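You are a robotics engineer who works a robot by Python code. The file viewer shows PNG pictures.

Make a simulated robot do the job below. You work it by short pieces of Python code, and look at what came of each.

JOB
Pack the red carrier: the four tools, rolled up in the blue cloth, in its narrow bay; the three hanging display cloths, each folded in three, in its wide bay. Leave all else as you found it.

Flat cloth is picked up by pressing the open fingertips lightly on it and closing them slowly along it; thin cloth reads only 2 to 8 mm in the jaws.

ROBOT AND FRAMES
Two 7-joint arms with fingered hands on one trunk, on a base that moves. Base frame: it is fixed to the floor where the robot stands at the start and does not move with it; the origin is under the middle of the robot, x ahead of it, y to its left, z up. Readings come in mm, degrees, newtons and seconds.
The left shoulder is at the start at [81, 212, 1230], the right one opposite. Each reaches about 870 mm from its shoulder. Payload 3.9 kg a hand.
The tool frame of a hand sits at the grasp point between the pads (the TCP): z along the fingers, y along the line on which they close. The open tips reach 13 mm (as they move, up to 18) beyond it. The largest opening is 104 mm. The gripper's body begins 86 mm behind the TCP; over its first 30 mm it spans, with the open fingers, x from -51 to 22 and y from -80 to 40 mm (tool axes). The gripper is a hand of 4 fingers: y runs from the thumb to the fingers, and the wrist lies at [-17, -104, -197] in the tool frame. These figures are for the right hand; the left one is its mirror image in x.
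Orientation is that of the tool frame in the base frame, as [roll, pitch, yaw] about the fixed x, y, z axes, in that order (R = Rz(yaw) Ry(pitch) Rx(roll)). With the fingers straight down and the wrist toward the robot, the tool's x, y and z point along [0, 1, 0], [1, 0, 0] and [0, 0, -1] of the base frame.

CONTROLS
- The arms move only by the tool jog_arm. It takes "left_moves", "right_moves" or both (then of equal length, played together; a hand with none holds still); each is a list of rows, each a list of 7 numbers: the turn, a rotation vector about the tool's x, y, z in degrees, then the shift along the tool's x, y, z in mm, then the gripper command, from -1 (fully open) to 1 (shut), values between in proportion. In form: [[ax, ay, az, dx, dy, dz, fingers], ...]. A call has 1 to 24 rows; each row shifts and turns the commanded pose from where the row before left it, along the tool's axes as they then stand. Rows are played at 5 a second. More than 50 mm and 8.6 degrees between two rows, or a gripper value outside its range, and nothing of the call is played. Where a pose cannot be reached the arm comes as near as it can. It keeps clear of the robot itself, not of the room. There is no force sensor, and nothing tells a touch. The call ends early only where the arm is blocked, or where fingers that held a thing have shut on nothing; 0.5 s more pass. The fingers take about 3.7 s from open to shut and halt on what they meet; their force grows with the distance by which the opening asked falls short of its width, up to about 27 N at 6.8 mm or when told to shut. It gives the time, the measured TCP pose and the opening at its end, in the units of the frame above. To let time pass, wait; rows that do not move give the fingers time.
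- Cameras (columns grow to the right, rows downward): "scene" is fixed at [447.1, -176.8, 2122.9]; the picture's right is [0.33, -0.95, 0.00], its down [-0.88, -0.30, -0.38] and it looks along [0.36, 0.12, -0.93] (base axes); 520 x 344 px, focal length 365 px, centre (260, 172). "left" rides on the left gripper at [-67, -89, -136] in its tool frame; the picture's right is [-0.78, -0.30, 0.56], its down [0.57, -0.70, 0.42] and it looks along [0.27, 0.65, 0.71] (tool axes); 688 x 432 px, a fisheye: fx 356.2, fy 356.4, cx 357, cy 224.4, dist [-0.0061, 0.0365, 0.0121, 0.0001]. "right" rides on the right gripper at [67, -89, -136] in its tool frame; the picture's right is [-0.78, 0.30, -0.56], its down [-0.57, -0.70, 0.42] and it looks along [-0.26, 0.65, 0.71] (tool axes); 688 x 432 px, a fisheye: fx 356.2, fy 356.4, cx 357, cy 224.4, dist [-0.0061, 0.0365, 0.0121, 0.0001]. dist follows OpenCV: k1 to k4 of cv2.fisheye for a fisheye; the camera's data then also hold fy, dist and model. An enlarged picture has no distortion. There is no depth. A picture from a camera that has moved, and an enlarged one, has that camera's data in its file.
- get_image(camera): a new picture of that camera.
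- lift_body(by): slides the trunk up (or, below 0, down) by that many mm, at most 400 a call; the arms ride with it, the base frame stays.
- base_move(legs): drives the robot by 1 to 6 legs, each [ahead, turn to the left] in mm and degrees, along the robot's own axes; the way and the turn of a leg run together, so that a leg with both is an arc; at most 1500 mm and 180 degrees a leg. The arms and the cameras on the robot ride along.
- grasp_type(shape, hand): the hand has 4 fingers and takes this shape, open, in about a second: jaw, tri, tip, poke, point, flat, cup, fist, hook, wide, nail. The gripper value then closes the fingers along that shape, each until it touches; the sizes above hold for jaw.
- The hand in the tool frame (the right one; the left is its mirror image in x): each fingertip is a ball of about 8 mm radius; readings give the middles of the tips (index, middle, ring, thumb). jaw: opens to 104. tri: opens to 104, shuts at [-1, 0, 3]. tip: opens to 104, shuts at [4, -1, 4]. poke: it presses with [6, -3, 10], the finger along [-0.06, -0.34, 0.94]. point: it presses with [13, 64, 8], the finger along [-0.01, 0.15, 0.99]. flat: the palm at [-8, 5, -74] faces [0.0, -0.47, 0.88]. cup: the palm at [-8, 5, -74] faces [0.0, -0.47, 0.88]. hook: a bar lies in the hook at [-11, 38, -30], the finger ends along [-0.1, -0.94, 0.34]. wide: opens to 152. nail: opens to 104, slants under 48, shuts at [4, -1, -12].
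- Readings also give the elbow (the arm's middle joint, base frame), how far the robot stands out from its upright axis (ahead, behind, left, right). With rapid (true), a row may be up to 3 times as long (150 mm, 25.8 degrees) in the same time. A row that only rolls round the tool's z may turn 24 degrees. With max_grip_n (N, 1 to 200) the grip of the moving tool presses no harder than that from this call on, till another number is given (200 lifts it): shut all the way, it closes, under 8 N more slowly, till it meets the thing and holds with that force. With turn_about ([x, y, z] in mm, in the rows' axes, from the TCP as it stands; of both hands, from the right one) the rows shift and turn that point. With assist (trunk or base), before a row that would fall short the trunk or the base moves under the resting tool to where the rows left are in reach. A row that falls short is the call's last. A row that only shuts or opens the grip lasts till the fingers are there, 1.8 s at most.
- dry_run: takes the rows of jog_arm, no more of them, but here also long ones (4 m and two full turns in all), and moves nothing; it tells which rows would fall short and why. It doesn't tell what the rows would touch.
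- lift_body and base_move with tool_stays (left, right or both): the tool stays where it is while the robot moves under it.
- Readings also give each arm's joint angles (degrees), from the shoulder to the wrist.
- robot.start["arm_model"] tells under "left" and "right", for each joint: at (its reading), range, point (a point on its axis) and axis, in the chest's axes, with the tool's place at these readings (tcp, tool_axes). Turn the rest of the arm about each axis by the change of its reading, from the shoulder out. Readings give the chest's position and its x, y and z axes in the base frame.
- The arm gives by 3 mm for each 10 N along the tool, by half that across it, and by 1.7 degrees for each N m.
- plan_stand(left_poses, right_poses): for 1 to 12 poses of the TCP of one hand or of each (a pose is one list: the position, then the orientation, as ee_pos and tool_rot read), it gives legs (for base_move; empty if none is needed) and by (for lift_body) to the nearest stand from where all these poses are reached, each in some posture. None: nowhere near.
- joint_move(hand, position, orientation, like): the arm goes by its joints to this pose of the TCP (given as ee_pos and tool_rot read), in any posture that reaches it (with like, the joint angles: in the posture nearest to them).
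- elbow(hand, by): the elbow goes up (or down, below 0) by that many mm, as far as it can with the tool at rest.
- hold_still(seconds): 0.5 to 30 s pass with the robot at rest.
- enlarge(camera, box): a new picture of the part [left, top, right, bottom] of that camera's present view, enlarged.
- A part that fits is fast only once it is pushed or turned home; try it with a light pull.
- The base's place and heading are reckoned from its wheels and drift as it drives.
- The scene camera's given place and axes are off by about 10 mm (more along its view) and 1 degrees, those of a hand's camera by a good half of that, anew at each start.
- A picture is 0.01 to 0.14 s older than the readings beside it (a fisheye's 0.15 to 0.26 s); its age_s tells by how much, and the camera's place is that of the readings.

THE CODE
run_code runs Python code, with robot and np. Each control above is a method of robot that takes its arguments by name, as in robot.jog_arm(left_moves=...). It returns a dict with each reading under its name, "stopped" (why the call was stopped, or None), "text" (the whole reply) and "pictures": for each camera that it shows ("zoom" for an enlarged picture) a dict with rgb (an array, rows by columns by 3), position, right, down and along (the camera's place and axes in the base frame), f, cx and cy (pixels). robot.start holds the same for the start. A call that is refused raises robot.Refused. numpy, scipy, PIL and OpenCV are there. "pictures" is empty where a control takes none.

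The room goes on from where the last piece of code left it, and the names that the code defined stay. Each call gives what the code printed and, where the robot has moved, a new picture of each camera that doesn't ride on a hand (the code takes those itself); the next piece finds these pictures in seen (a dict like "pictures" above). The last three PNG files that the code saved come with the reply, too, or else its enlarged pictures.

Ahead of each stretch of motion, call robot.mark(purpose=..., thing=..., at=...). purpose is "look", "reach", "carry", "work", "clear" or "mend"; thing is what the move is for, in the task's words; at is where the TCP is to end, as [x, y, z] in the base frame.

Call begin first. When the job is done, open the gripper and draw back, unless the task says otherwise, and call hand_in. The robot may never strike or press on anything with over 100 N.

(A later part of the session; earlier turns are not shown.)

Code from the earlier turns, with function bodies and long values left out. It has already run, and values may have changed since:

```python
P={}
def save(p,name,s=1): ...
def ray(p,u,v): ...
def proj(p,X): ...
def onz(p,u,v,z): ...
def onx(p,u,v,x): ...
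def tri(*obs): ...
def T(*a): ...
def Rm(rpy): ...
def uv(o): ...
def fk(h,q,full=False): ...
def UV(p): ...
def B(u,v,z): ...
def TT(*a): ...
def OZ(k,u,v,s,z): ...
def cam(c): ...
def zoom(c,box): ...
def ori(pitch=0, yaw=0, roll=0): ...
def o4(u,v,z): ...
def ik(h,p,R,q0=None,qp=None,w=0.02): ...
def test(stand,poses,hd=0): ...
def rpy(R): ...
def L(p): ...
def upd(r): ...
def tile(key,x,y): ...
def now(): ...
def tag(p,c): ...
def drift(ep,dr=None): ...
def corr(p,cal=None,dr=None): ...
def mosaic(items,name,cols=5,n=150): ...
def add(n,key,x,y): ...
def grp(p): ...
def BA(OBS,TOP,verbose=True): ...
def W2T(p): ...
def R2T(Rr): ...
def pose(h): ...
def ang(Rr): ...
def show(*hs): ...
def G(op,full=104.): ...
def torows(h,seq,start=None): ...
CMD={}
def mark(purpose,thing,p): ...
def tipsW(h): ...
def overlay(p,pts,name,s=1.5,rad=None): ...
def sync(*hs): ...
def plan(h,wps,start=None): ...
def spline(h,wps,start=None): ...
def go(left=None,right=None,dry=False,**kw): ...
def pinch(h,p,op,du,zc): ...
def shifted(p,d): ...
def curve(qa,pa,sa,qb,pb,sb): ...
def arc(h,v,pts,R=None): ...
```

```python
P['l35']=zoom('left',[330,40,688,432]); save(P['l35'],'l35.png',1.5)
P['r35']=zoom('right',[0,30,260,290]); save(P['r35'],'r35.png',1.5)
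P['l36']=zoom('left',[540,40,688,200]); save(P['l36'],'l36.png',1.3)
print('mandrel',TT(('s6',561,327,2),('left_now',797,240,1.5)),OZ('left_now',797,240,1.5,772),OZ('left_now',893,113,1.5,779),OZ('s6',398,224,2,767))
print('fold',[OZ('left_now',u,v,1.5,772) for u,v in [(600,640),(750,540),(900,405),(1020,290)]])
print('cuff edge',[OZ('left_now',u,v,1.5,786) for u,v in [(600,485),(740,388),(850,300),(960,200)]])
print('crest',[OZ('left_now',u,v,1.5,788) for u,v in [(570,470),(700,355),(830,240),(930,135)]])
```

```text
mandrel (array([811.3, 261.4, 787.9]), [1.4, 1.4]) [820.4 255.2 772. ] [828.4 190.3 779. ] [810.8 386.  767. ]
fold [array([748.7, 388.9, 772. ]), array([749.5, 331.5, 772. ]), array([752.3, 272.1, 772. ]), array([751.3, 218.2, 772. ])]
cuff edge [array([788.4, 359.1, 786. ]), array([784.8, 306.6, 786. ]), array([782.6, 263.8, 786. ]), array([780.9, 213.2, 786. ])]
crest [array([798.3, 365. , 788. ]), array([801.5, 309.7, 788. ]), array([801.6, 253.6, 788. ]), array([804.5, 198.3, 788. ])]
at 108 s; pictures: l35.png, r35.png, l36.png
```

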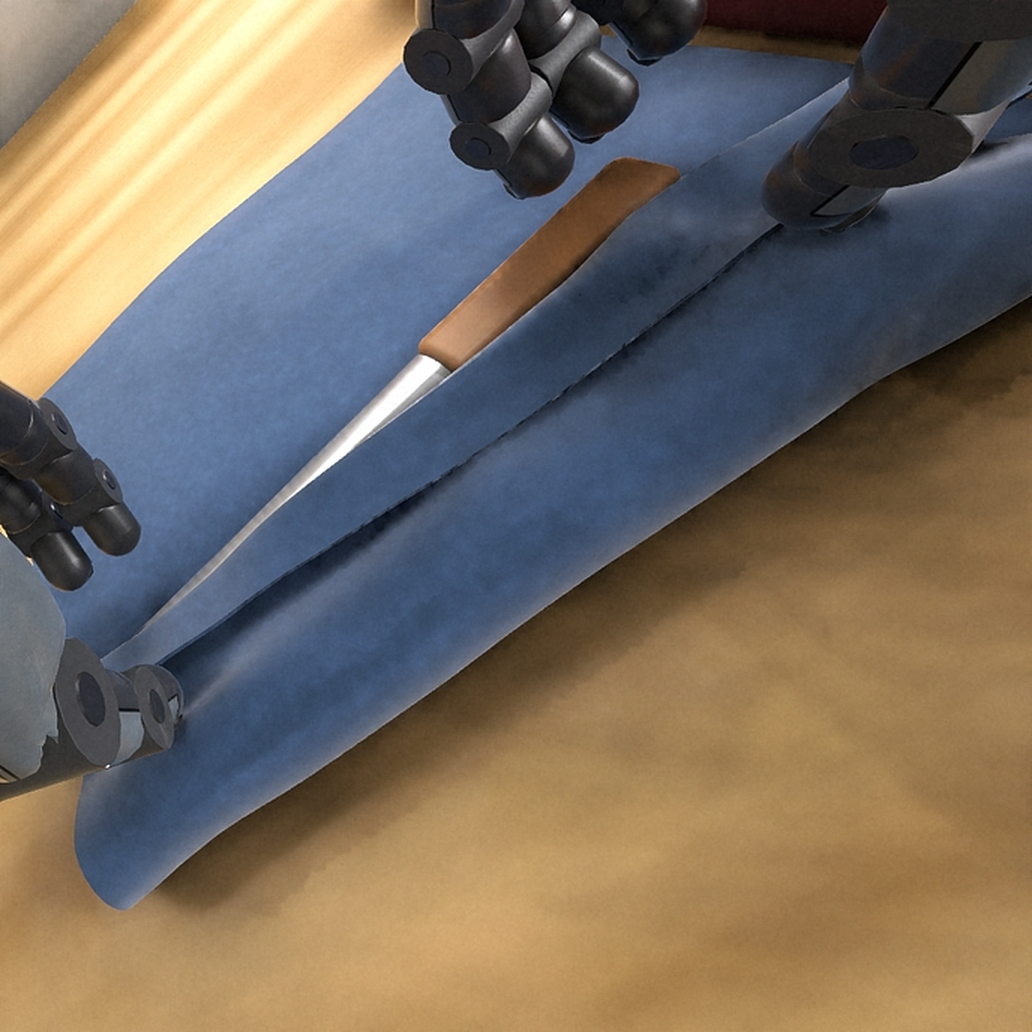

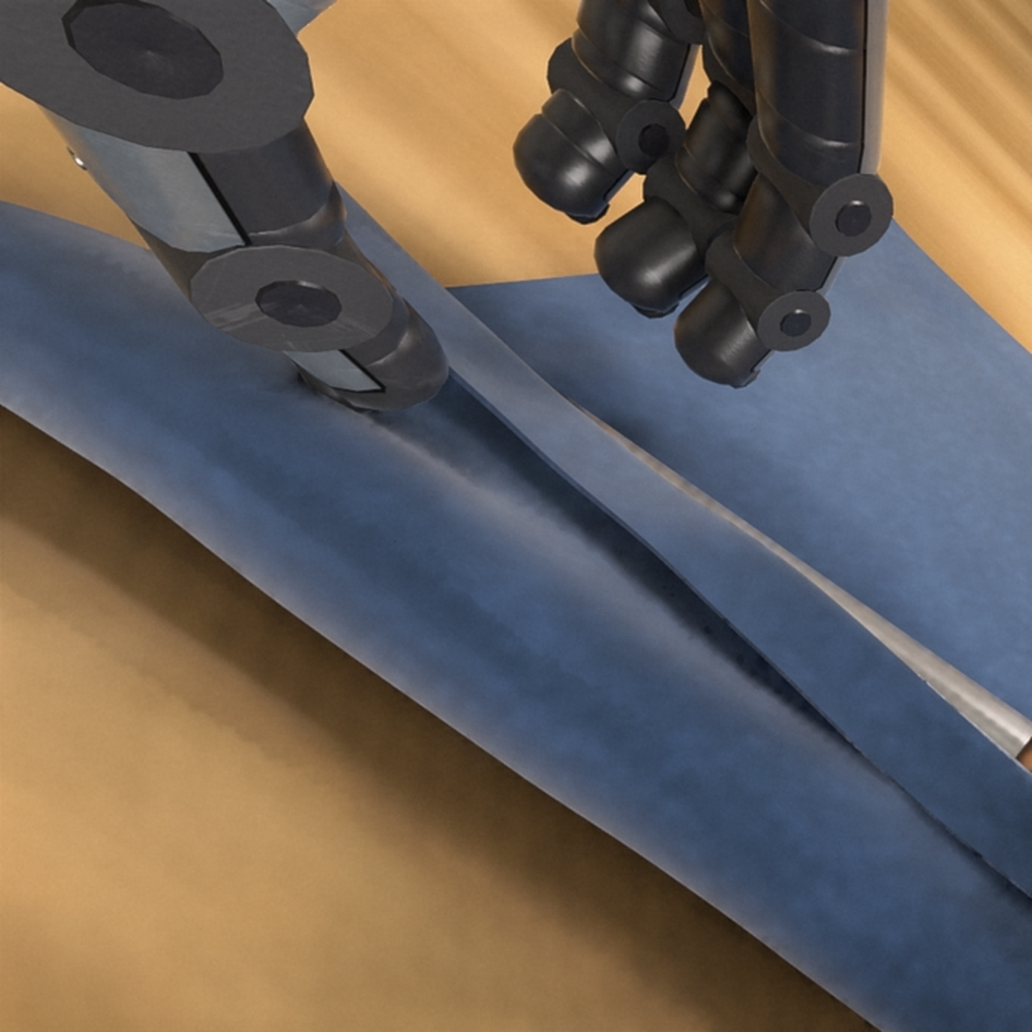

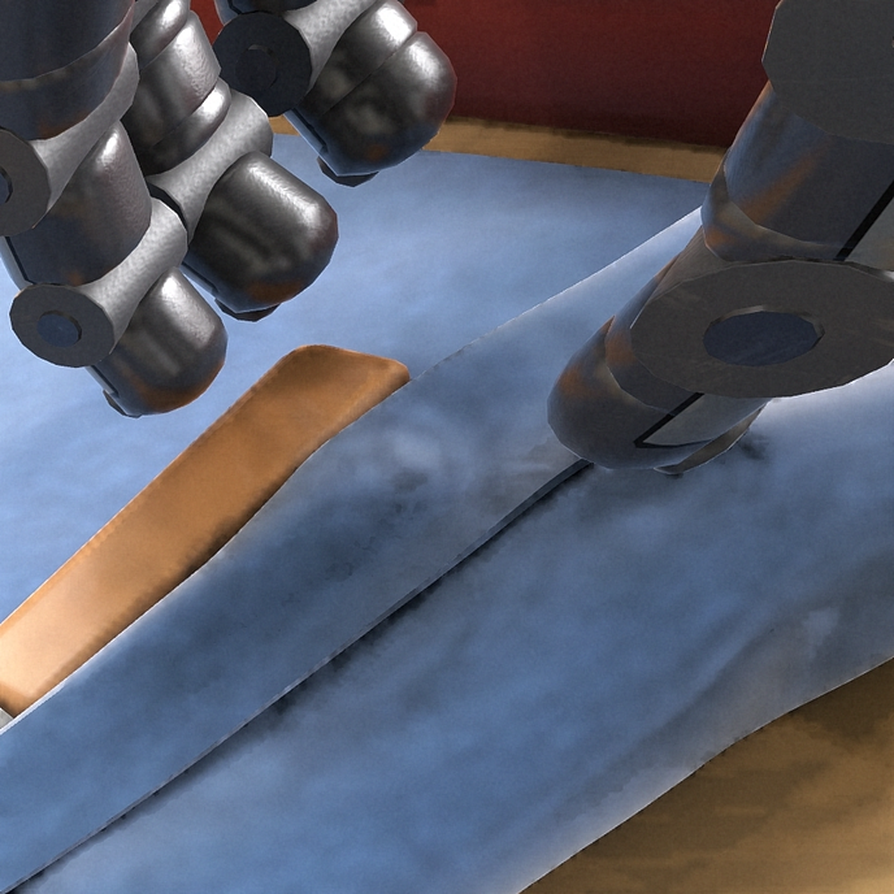

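```python
mark('work','the blue cloth, edge over the mandrel',(850,368,786))
sl=plan('left',[((808,368,792.5),None,None,2),((830,368,791.5),None,None,3),((848,368,785),None,None,3)])
sr=plan('right',[((801,205,793.5),None,None,2),((830,205,793.5),None,None,3),((850,205,793.5),None,None,3)])
go(sl,sr)
now(); save(P['right_now'],'right.png',1.5); save(P['left_now'],'left.png',1.5)
P['s6']=zoom('scene',[190,145,300,250]); save(P['s6'],'s6.png',2)
```

```text
left off [ 0.1  0.3 -0.1] left uvz [848.1 368.3 784.9] pitch,yaw,roll [ 0.7 -6.1  0.1] open 35.5 tips [[-9.0, 25.1, 3.8], [11.0, 24.9, 3.7], [32.3, 25.6, 0.6], [0.2, -25.3, 2.7]] q [ 15.  25. -34. 100.   7. -66.  36.] t 110.3
right off [0.6 0.3 0.7] right uvz [850.6 205.3 794.2] pitch,yaw,roll [1.9 8.3 0. ] open 34.0 tips [[9.3, 25.2, 3.3], [-10.5, 25.3, 3.9], [-31.6, 25.5, -0.1], [0.6, -24.2, 3.2]] q [ 31.  27. -55.  96.   8. -67.  58.] t 110.3
at 110 s; pictures: scene, right.png, left.png, s6.png
```

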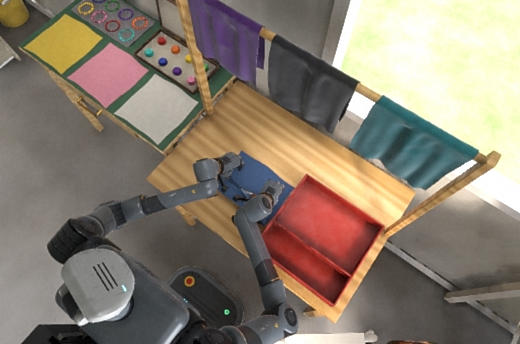

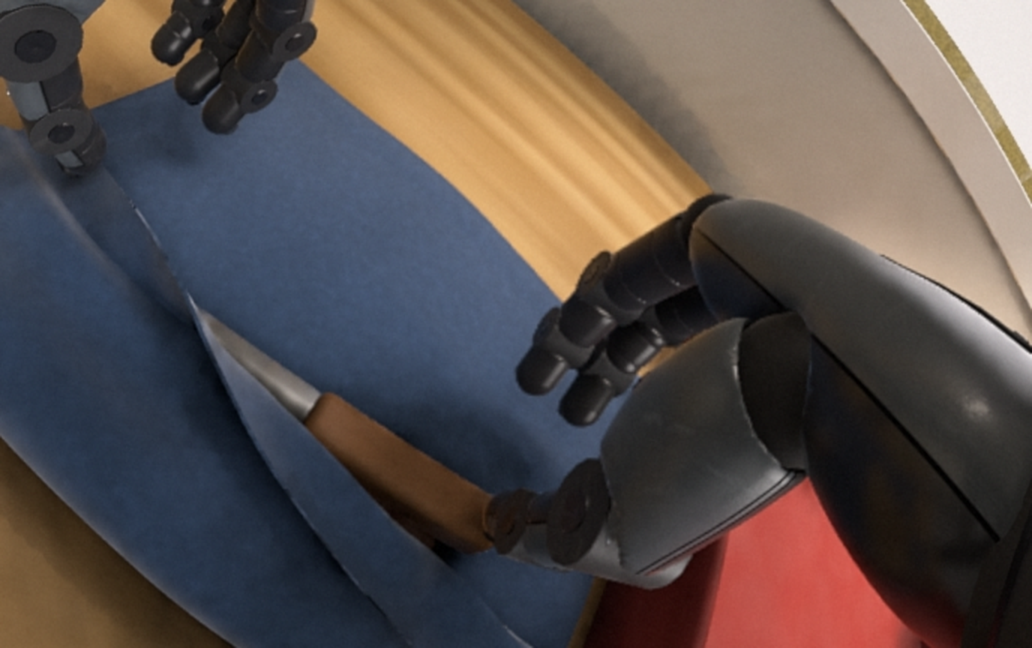

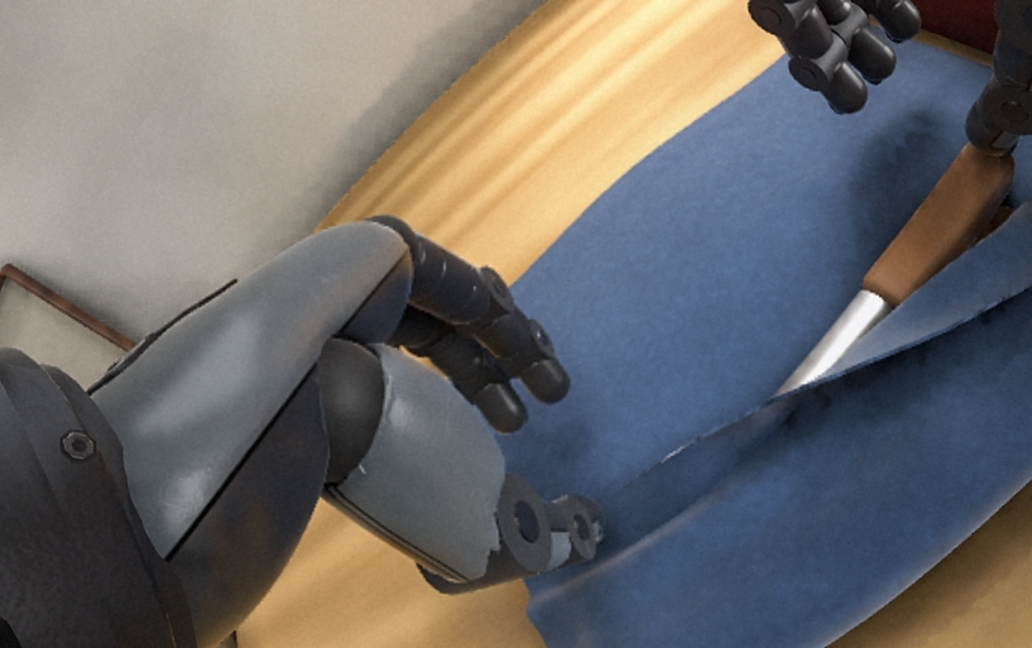

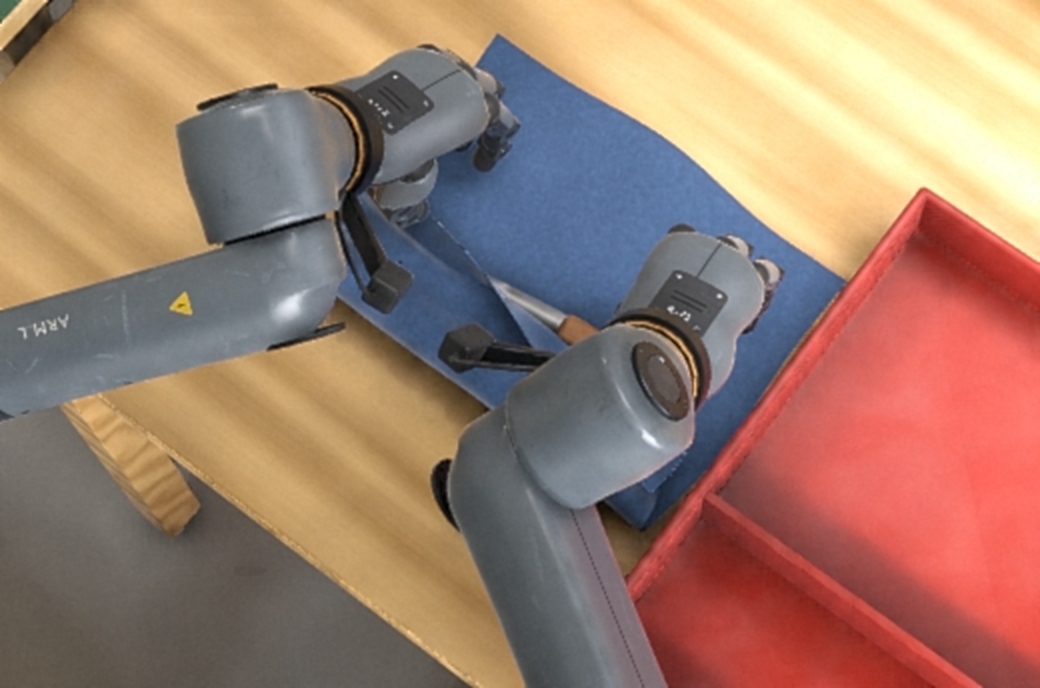

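```python
mark('work','the blue cloth, edge over the mandrel',(840,205,794))
sr=spline('right',[((865,195,835),None,None,3),((915,50,880),ori(1,8),None,6),(None,None,None,6)])
sl=spline('left',[((846,367,786),None,None,3),((836,325,791),None,None,3),((834,265,793.5),None,None,4),((840,203,794),None,None,5)])
go(sl,sr,dry=True)
go(sl,sr)
now(); save(P['right_now'],'right.png',1.5); save(P['left_now'],'left.png',1.5)
P['s6']=zoom('scene',[190,145,300,250]); save(P['s6'],'s6.png',2)
```

```text
left 15 rows; max step 17.5 0.0
right 15 rows; max step 37.2 0.2
every row is in reach
left fingertips at the last pose, as now bent (base frame): [[883.0, -83.0, 790.0], [891.0, -65.0, 790.0], [900.0, -46.0, 793.0], [840.0, -54.0, 790.0]]
right fingertips at the last pose, as now bent (base frame): [[915.0, -229.0, 876.0], [911.0, -249.0, 876.0], [907.0, -270.0, 880.0], [864.0, -229.0, 876.0]]
left off [ 0.2  0.2 -0.4] left uvz [840.2 203.2 793.6] pitch,yaw,roll [ 0.6 -6.1  0.3] open 35.5 tips [[-9.0, 25.1, 3.8], [11.0, 24.9, 3.7], [32.3, 25.6, 0.6], [0.2, -25.3, 2.7]] q [ 28.  11. -50.  89.  -1. -73.  53.] t 113.8
right off [ 0.9 -0.  -0.6] right uvz [915.9  50.  879.4] pitch,yaw,roll [1.2 7.9 0.1] open 34.0 tips [[9.3, 25.2, 3.3], [-10.5, 25.3, 3.9], [-31.6, 25.5, -0.1], [0.6, -24.2, 3.2]] q [ 33.  44. -38. 100.  31. -66.  40.] t 113.8
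at 114 s; pictures: scene, right.png, left.png, s6.png
```

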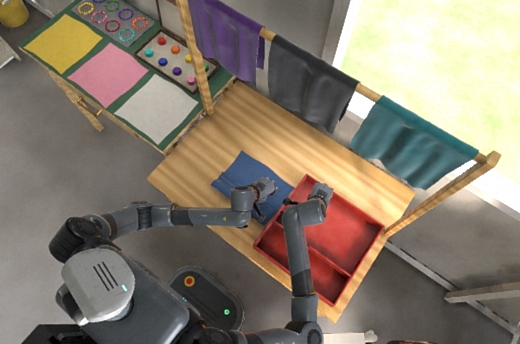

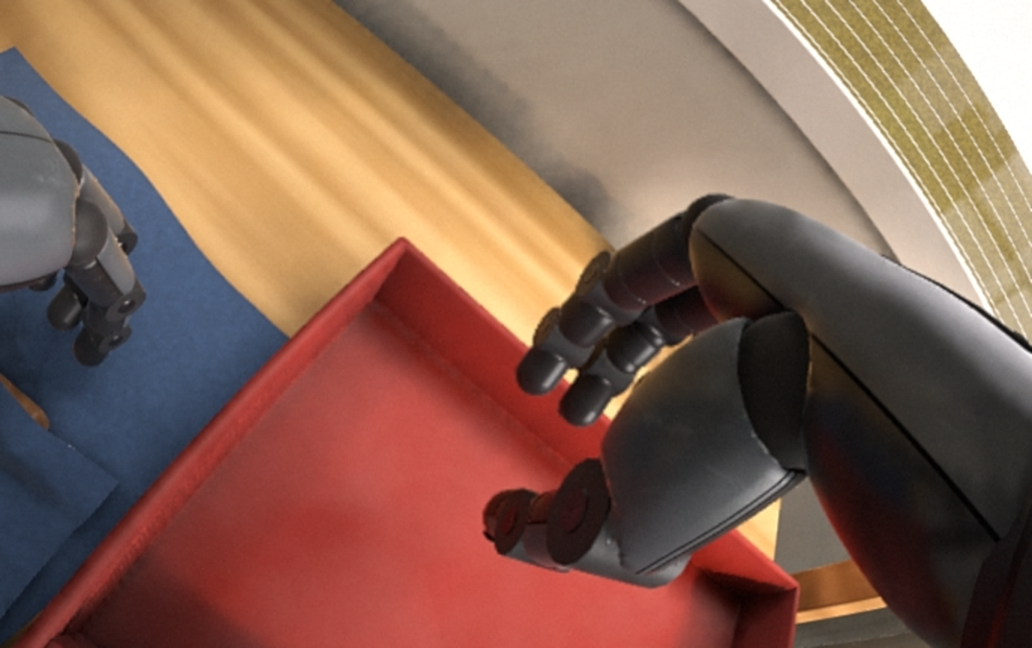

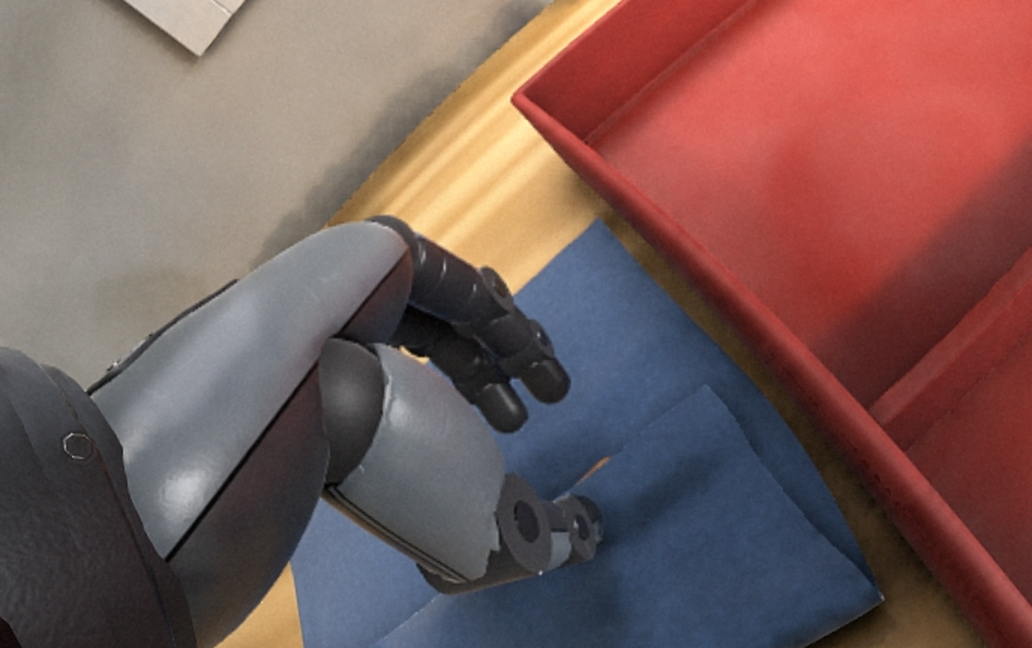

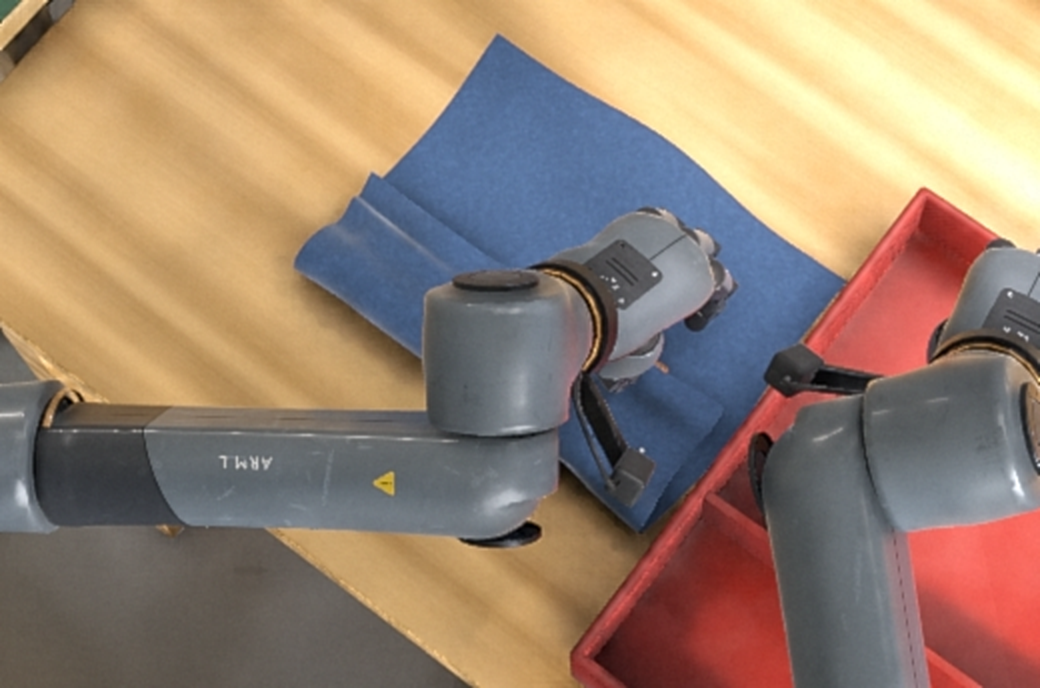

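```python
mark('reach','the blue cloth, far edge',(922,372,772))
sl=spline('left',[((850,212,815),None,None,2),((895,320,825),ori(0.9,-6),G(32),4),((920,372,795),None,None,4),(None,None,None,2)])
sr=spline('right',[((916,55,880),None,None,3),((917,175,852),ori(1.2,6),G(32),4),((918,207,797),None,None,5)])
go(sl,sr)
now(); save(P['right_now'],'right.png',1.5); save(P['left_now'],'left.png',1.5)
```

```text
left off [-0.1  0.3 -1. ] left uvz [919.9 372.3 794. ] pitch,yaw,roll [ 0.7 -6.1  0.2] open 33.3 tips [[-9.8, 23.1, 3.7], [10.8, 23.3, 4.3], [31.9, 24.2, 1.8], [-0.5, -25.6, 3.0]] q [ 28.  26. -36.  86.  15. -62.  36.] t 116.7
right off [ 0.7  0.6 -0.1] right uvz [918.7 207.6 796.9] pitch,yaw,roll [1.  6.2 0.1] open 32.6 tips [[8.6, 23.4, 4.1], [-11.2, 24.0, 4.2], [-32.1, 24.5, 0.9], [0.6, -24.2, 3.2]] q [ 40.  21. -53.  80.  14. -63.  55.] t 116.7
at 117 s; pictures: scene, right.png, left.png
```

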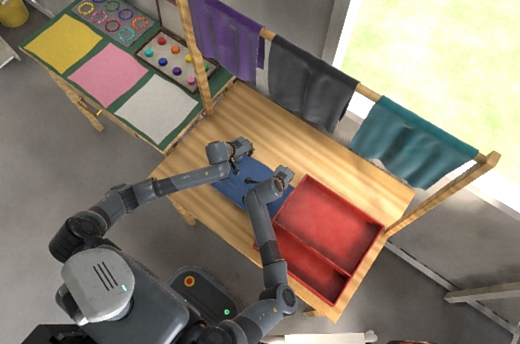

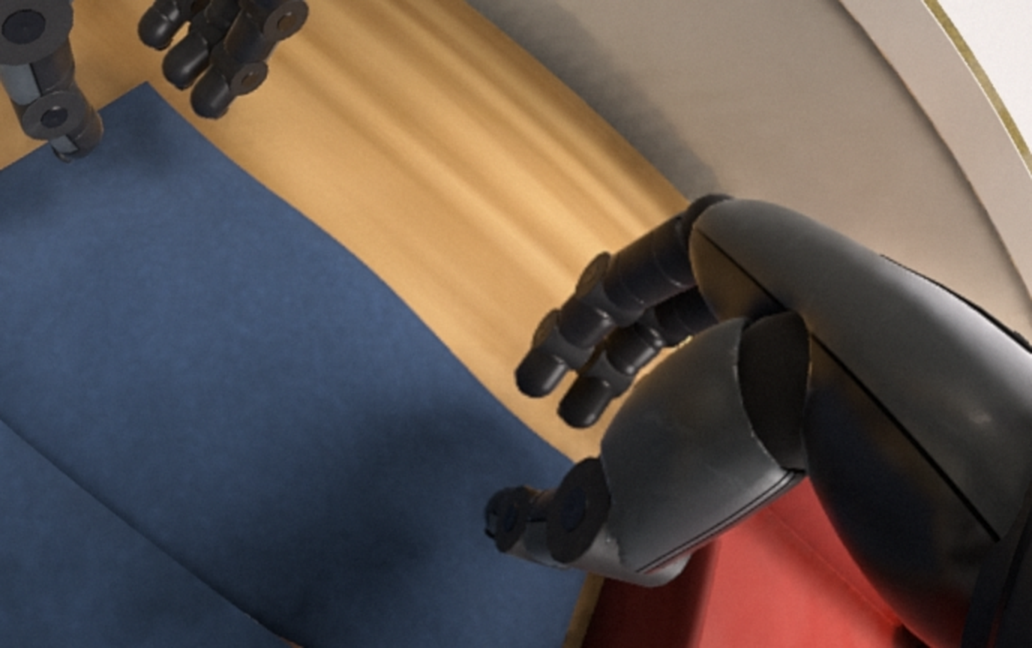

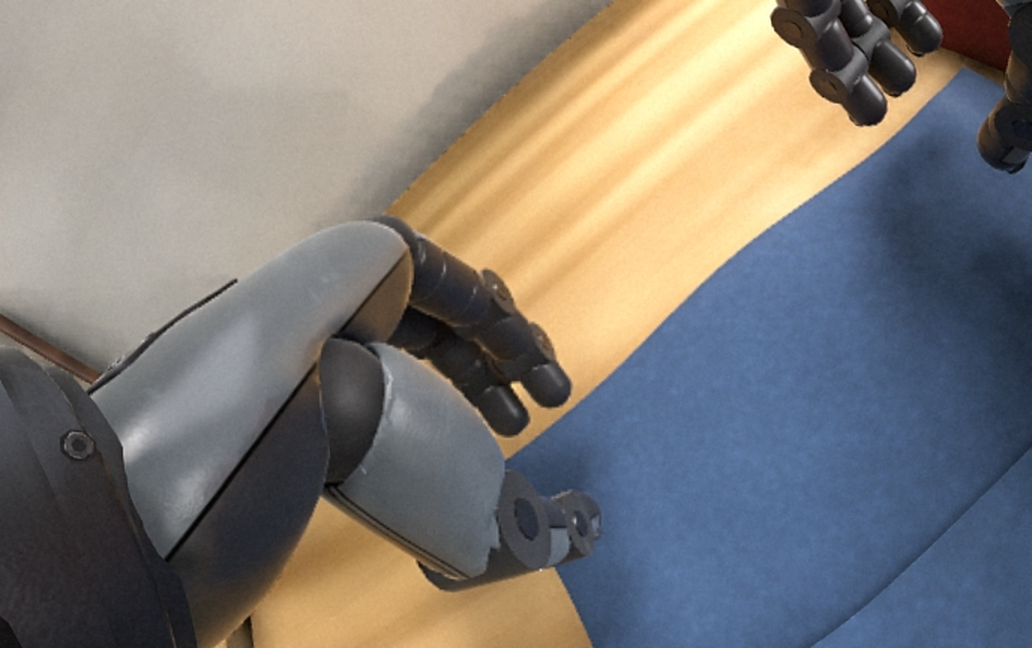

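```python
print('edge R',[OZ('right_now',u,v,1.5,761) for u,v in [(147,81),(250,173),(380,277),(460,361),(520,421),(575,461)]])
print('edge L',[OZ('left_now',u,v,1.5,761) for u,v in [(508,459),(570,410),(640,347),(740,252),(870,155),(963,69)]])
print([UV(t).round(1) for t in tipsW('left')],[UV(t).round(1) for t in tipsW('right')])
print('inner edge',[OZ('left_now',u,v,1.5,777) for u,v in [(815,645),(1030,449)]],[OZ('right_now',u,v,1.5,780) for u,v in [(0,418),(290,640)]])
```

```text
edge R [array([950.1, 420.8, 761. ]), array([950.5, 352.4, 761. ]), array([954.1, 283.2, 761. ]), array([947.8, 238. , 761. ]), array([943.4, 204.7, 761. ]), array([944.7, 175.1, 761. ])]
edge L [array([947.6, 402.4, 761. ]), array([947.3, 367.8, 761. ]), array([949.3, 329.7, 761. ]), array([952.5, 274.2, 761. ]), array([944.9, 204.3, 761. ]), array([944.1, 138.1, 761. ])]
[array([941.9, 360.1, 790.5]), array([944.3, 380.6, 790. ]), array([947.4, 401.5, 792.6]), array([894.4, 374.6, 790.7])] [array([941.1, 218.7, 793.2]), array([943.9, 199.1, 793.1]), array([946.6, 178.3, 796.4]), array([894.7, 205.6, 793.3])]
inner edge [array([823.3, 336.1, 777. ]), array([827.3, 258.8, 777. ])] [array([824.4, 331.1, 780. ]), array([828.3, 238.4, 780. ])]
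at 117 s; pictures: none, as the robot has not moved
```

```python
go(spline('left',[((916,372,780),None,None,2),((916,372,770),None,None,2)]),spline('right',[((912,207,780),None,None,2),((912,207,770.5),None,None,2)]))
go(pinch('left',CMD['left'][0],32,-8,770.3),pinch('right',CMD['right'][0],32,-8,770.8),max_grip_n=27)
now(); save(P['right_now'],'right.png',1.5); save(P['left_now'],'left.png',1.5)
```

```text
left off [-0.5  0.2  1. ] left uvz [915.5 372.2 771. ] pitch,yaw,roll [ 0.7 -6.1  0.2] open 33.7 tips [[-9.8, 23.1, 3.7], [10.8, 23.3, 4.3], [31.9, 24.2, 1.8], [0.7, -25.5, 2.0]] q [ 27.  25. -37.  83.  14. -59.  37.] t 117.9
right off [0.4 0.4 2.1] right uvz [912.4 207.4 772.6] pitch,yaw,roll [1.  6.3 0.1] open 32.6 tips [[8.6, 23.4, 4.1], [-11.2, 24.0, 4.2], [-32.1, 24.5, 0.9], [0.6, -24.1, 3.0]] q [ 38.  20. -54.  77.  12. -60.  56.] t 117.9
left off [-0.7  0.3  0.4] left uvz [907.3 373.1 770.7] pitch,yaw,roll [ 0.8 -6.1  0.2] open 0.0 tips [[-7.2, 1.8, 3.5], [11.2, 1.9, 3.7], [29.2, 2.2, 1.2], [2.3, -2.8, 3.3]] q [ 25.  25. -37.  85.  13. -59.  37.] t 120.2
right off [-0.   0.9  1.7] right uvz [904.  207.  772.5] pitch,yaw,roll [1.  6.2 0.2] open 0.0 tips [[7.2, 2.7, 4.4], [-11.4, 0.8, 5.3], [-28.4, 0.8, -0.5], [-0.8, -4.5, 4.2]] q [ 37.  21. -54.  80.  11. -61.  56.] t 120.2
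at 120 s; pictures: scene, right.png, left.png
```

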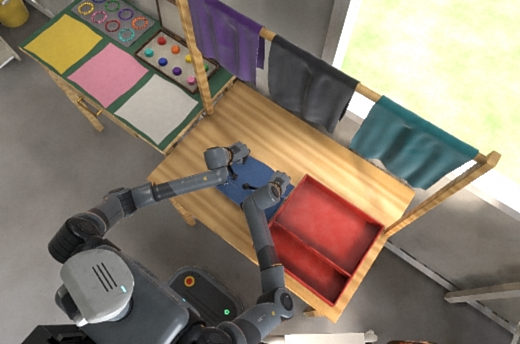

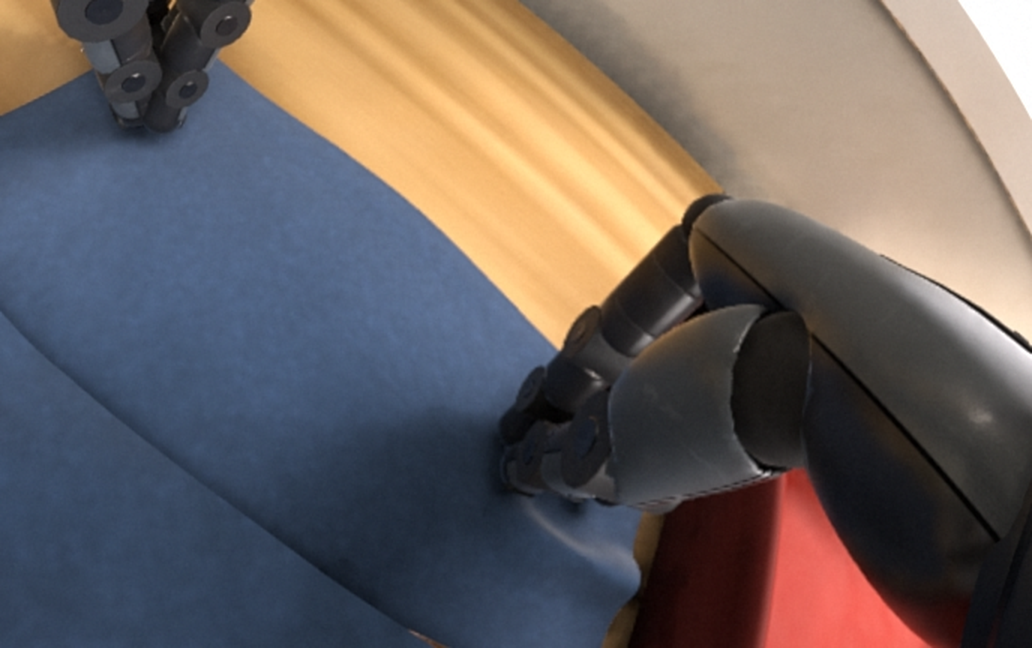

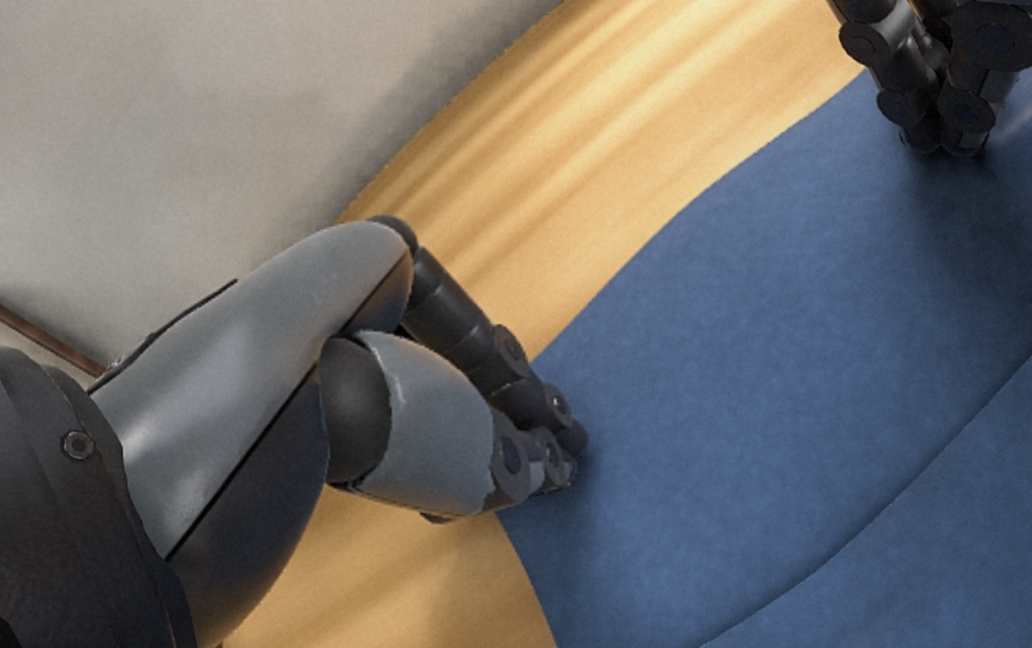

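```python
P['r37']=zoom('right',[50,10,160,110]); save(P['r37'],'r37.png',1.3)
P['l37']=zoom('left',[575,25,685,125]); save(P['l37'],'l37.png',1.3)
print('edge R',[OZ('right_now',u,v,1.5,761) for u,v in [(220,62),(320,135),(420,208),(500,290),(558,350)]])
```

```text
edge R [array([948.3, 390.9, 761. ]), array([953.2, 336.4, 761. ]), array([958.1, 287.4, 761. ]), array([952.5, 243.6, 761. ]), array([948.3, 212. , 761. ])]
at 123 s; pictures: r37.png, l37.png
```

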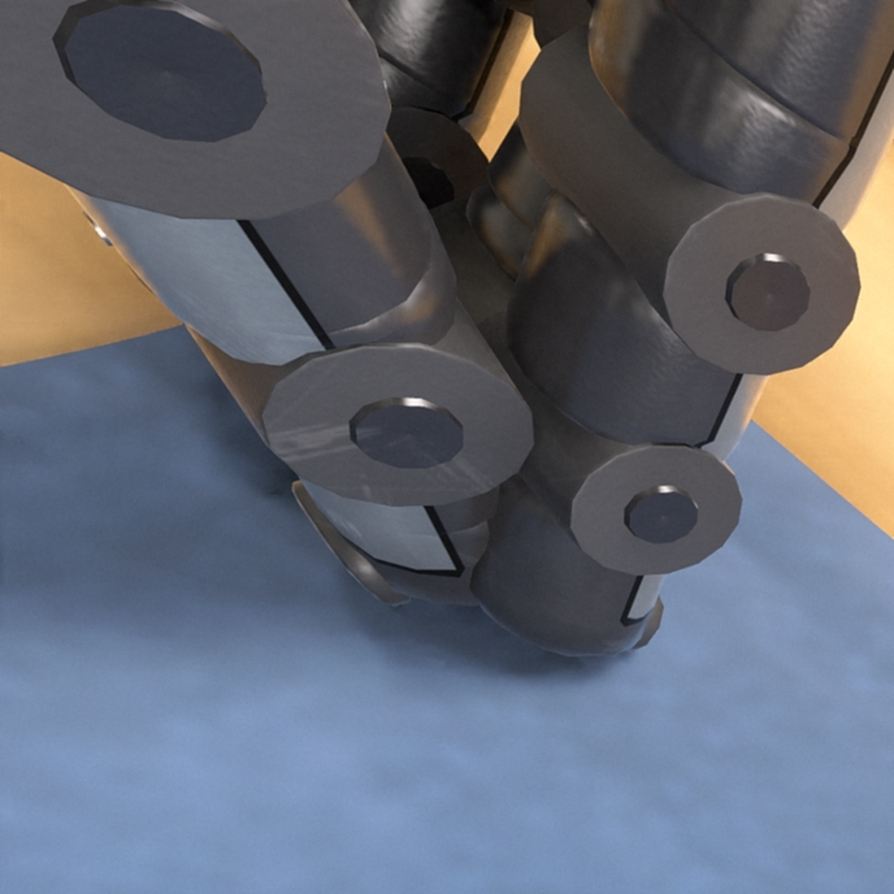

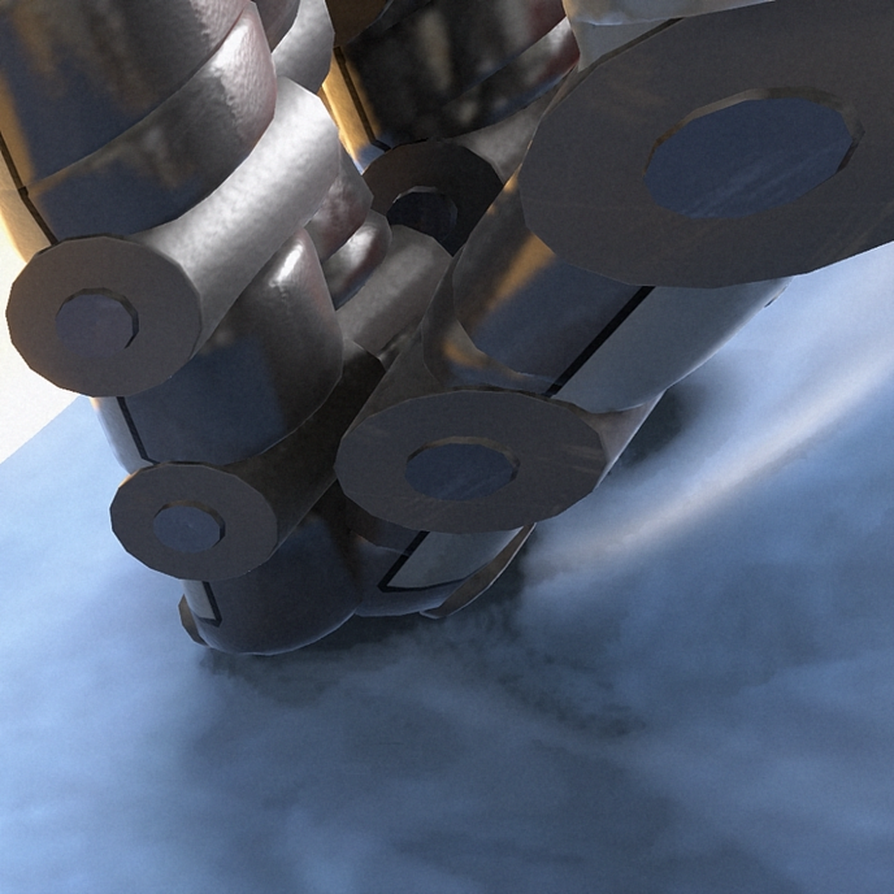

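```python
mark('mend','the blue cloth, far edge',(913,372,769))
def re(h,u,v,z,yaw): return plan(h,[((CMD[h][0][0],v,778),None,None,1),((u,v,779),ori(-2,yaw),G(38),3),(None,None,None,4),((u,v,z),None,None,2)])
go(re('left',913,372,767.5,-6),re('right',914,207,768.5,6))
sl,sr=pinch('left',CMD['left'][0],38,-10,767.8),pinch('right',CMD['right'][0],38,-10,768.8)
go(sl[:4],sr[:4])
now(); save(P['right_now'],'right.png',1.5); save(P['left_now'],'left.png',1.5)
```

```text
left off [0.4 0.1 3.8] left uvz [913.4 372.1 771.3] pitch,yaw,roll [-1.8 -6.2  0. ] open 37.0 tips [[-8.6, 27.1, 4.6], [11.4, 27.7, 4.2], [32.4, 27.0, 0.9], [0.4, -28.0, 2.0]] q [ 28.  24. -37.  82.  16. -61.  36.] t 125.3
right off [1.3 0.3 3.7] right uvz [915.3 207.3 772.2] pitch,yaw,roll [-1.5  6.2 -0.2] open 38.1 tips [[9.2, 27.4, 3.8], [-11.4, 27.0, 3.7], [-31.6, 27.0, -0.1], [-0.3, -27.2, 3.1]] q [ 40.  20. -55.  75.  16. -61.  54.] t 125.3
left off [ 0.8 -0.2  2.1] left uvz [908.9 372.3 769.9] pitch,yaw,roll [-2.  -6.2 -0.1] open 19.2 tips [[-7.6, 13.9, 2.3], [10.8, 15.7, 2.8], [30.7, 14.4, 0.3], [-0.4, -7.5, 0.1]] q [ 27.  25. -37.  84.  16. -62.  36.] t 126.6
right off [1.7 1.2 2.7] right uvz [910.7 207.6 771.5] pitch,yaw,roll [-1.9  6.3  0. ] open 19.6 tips [[8.4, 14.9, 2.5], [-10.7, 17.3, 3.3], [-30.9, 14.6, -0.3], [0.3, -12.3, 2.6]] q [ 40.  20. -54.  76.  16. -62.  54.] t 126.6
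at 127 s; pictures: scene, right.png, left.png
```

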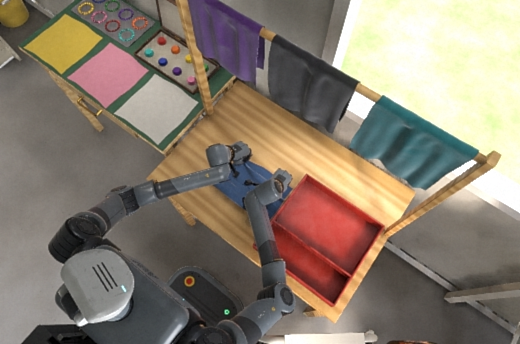

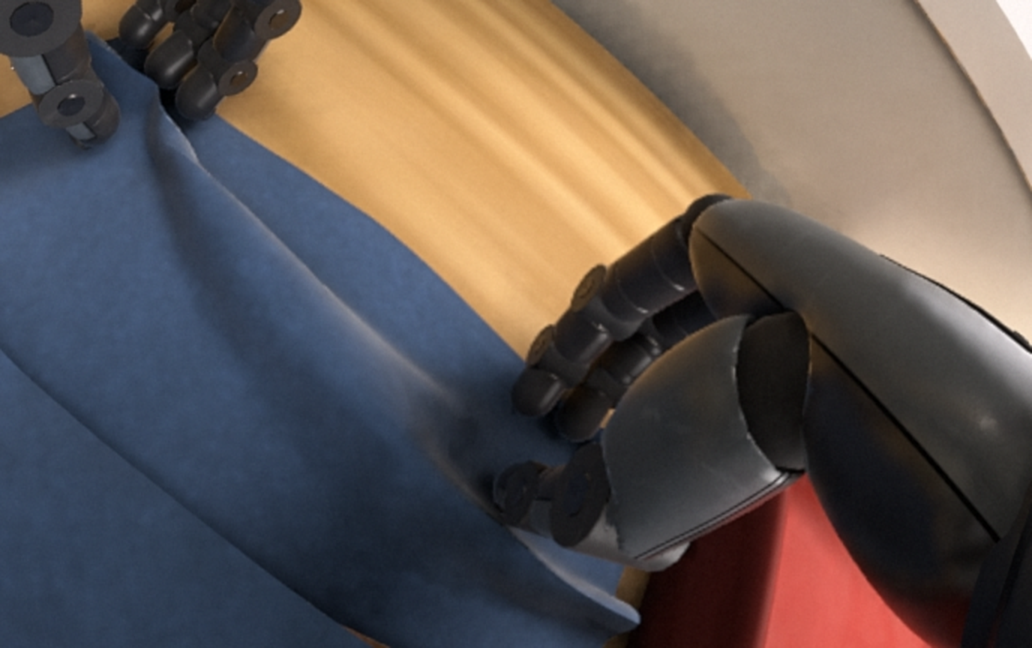

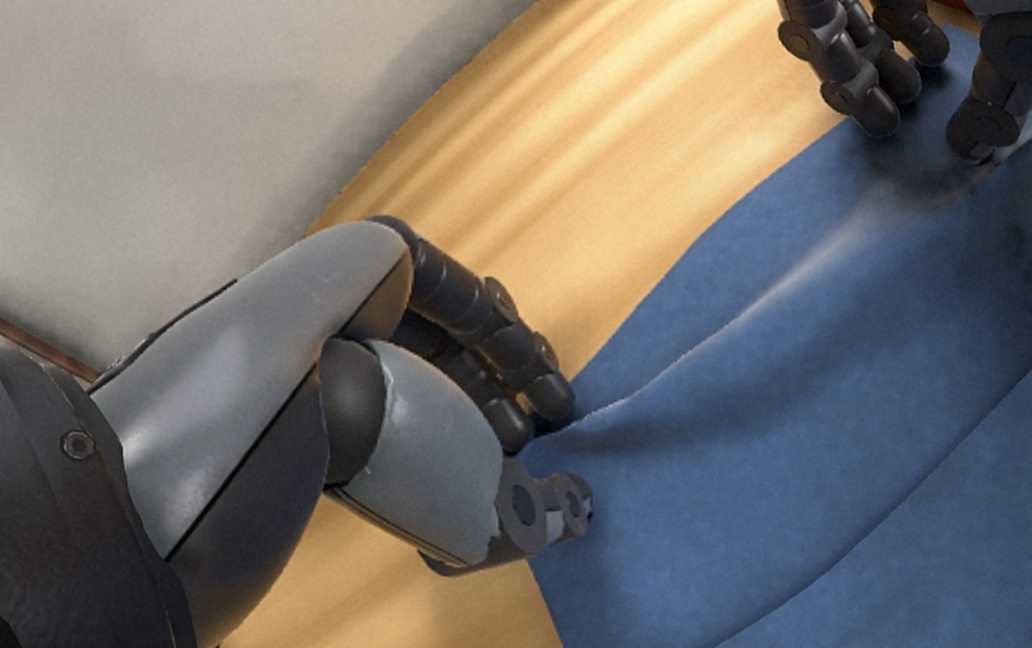

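```python
sr2=plan('right',[((909,206.5,781),None,None,2),((896,205,786),ori(-0.5,6),G(42),3),(None,None,None,2)])
go(sl[4:],sr2)
now(); save(P['right_now'],'right.png',1.5); save(P['left_now'],'left.png',1.5)
P['r37']=zoom('right',[20,0,200,160]); save(P['r37'],'r37.png',1.3)
```

```text
left off [ 1.2 -0.4  2.9] left uvz [904.2 372.7 770.7] pitch,yaw,roll [-2.1 -6.1 -0.1] open 4.4 tips [[-8.1, 10.7, 3.7], [11.2, 9.5, 2.6], [30.8, 5.6, 0.8], [0.1, -0.6, -0.1]] q [ 26.  25. -36.  85.  16. -62.  36.] t 128.9
right off [0.  0.  0.4] right uvz [896.  205.  786.4] pitch,yaw,roll [-0.7  6.3  0.2] open 41.4 tips [[8.7, 28.3, 4.7], [-11.1, 29.7, 4.2], [-32.3, 28.5, -0.2], [0.0, -29.3, 3.8]] q [ 37.  22. -54.  83.  14. -65.  55.] t 128.9
at 129 s; pictures: scene, right.png, left.png, r37.png
```

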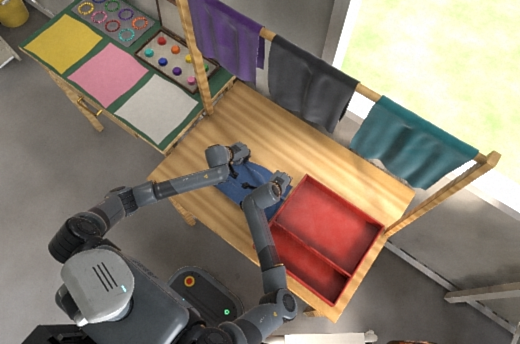

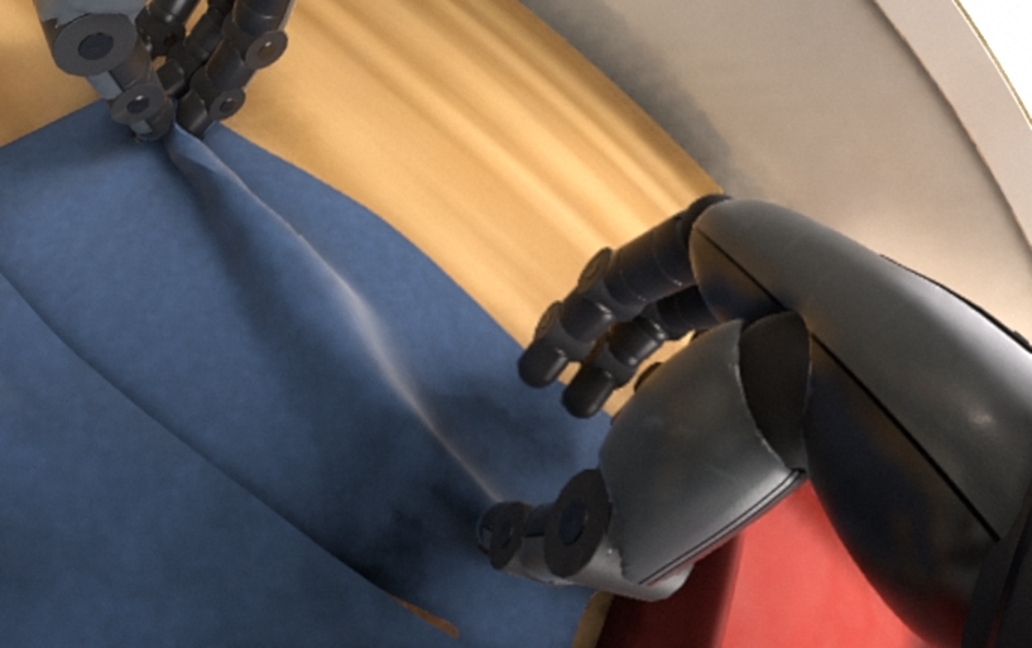

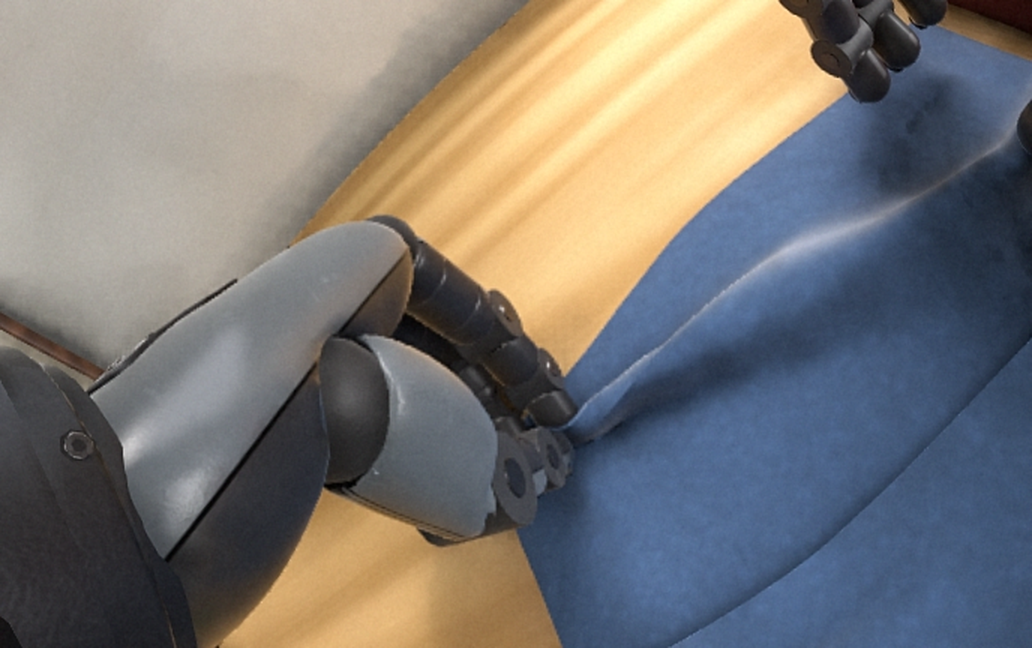

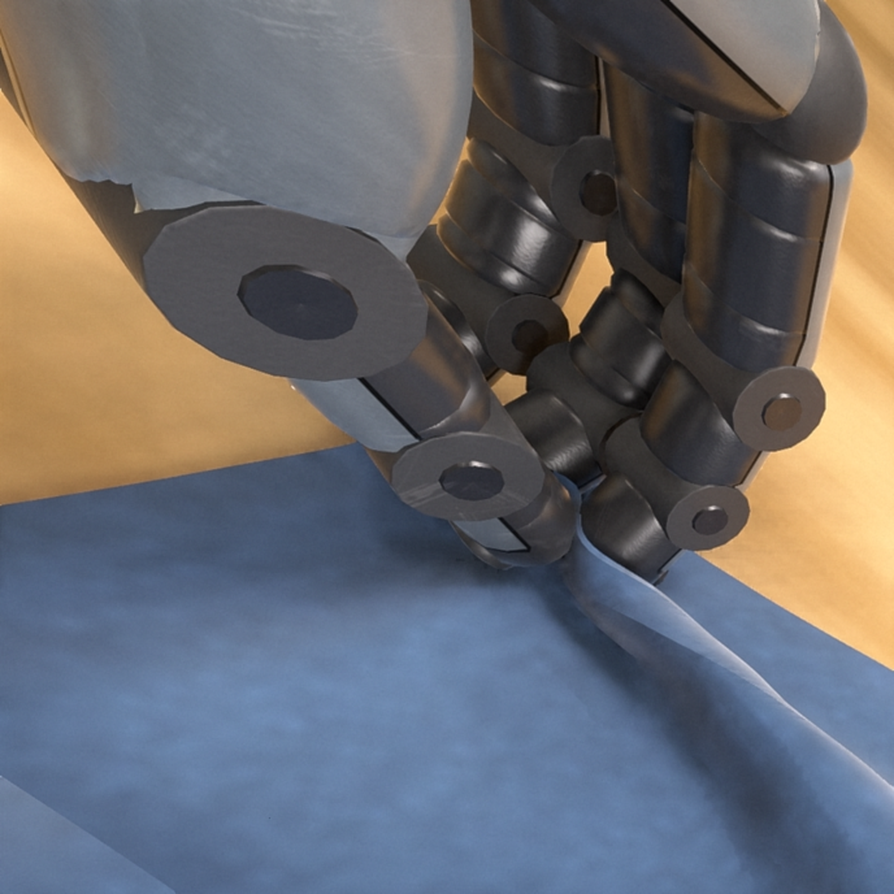

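```python
print('edge R',[OZ('right_now',u,v,1.5,761) for u,v in [(220,123),(380,214),(450,280),(520,347),(608,415)]])
print('ridge R',[OZ('right_now',u,v,1.5,770) for u,v in [(250,195),(350,300),(410,400),(495,498)]])
print('ridge L',[OZ('left_now',u,v,1.5,770) for u,v in [(650,355),(790,250),(900,205),(1005,140)]])
print([UV(t).round(1) for t in tipsW('right')])
```

```text
edge R [array([927. , 370.7, 761. ]), array([945.4, 297.1, 761. ]), array([943. , 258.6, 761. ]), array([940. , 220.5, 761. ]), array([942.5, 172.3, 761. ])]
ridge R [array([905.3, 331.8, 770. ]), array([900.2, 280.1, 770. ]), array([885.8, 244.6, 770. ]), array([876.2, 204.2, 770. ])]
ridge L [array([905. , 326.3, 770. ]), array([900.4, 270.7, 770. ]), array([885.6, 234.8, 770. ]), array([875.8, 191.5, 770. ])]
[array([923.1, 216.8, 781.4]), array([926.7, 197.3, 781.8]), array([927.9, 176.1, 786.1]), array([866.8, 201.9, 783. ])]
at 129 s; pictures: none, as the robot has not moved
```

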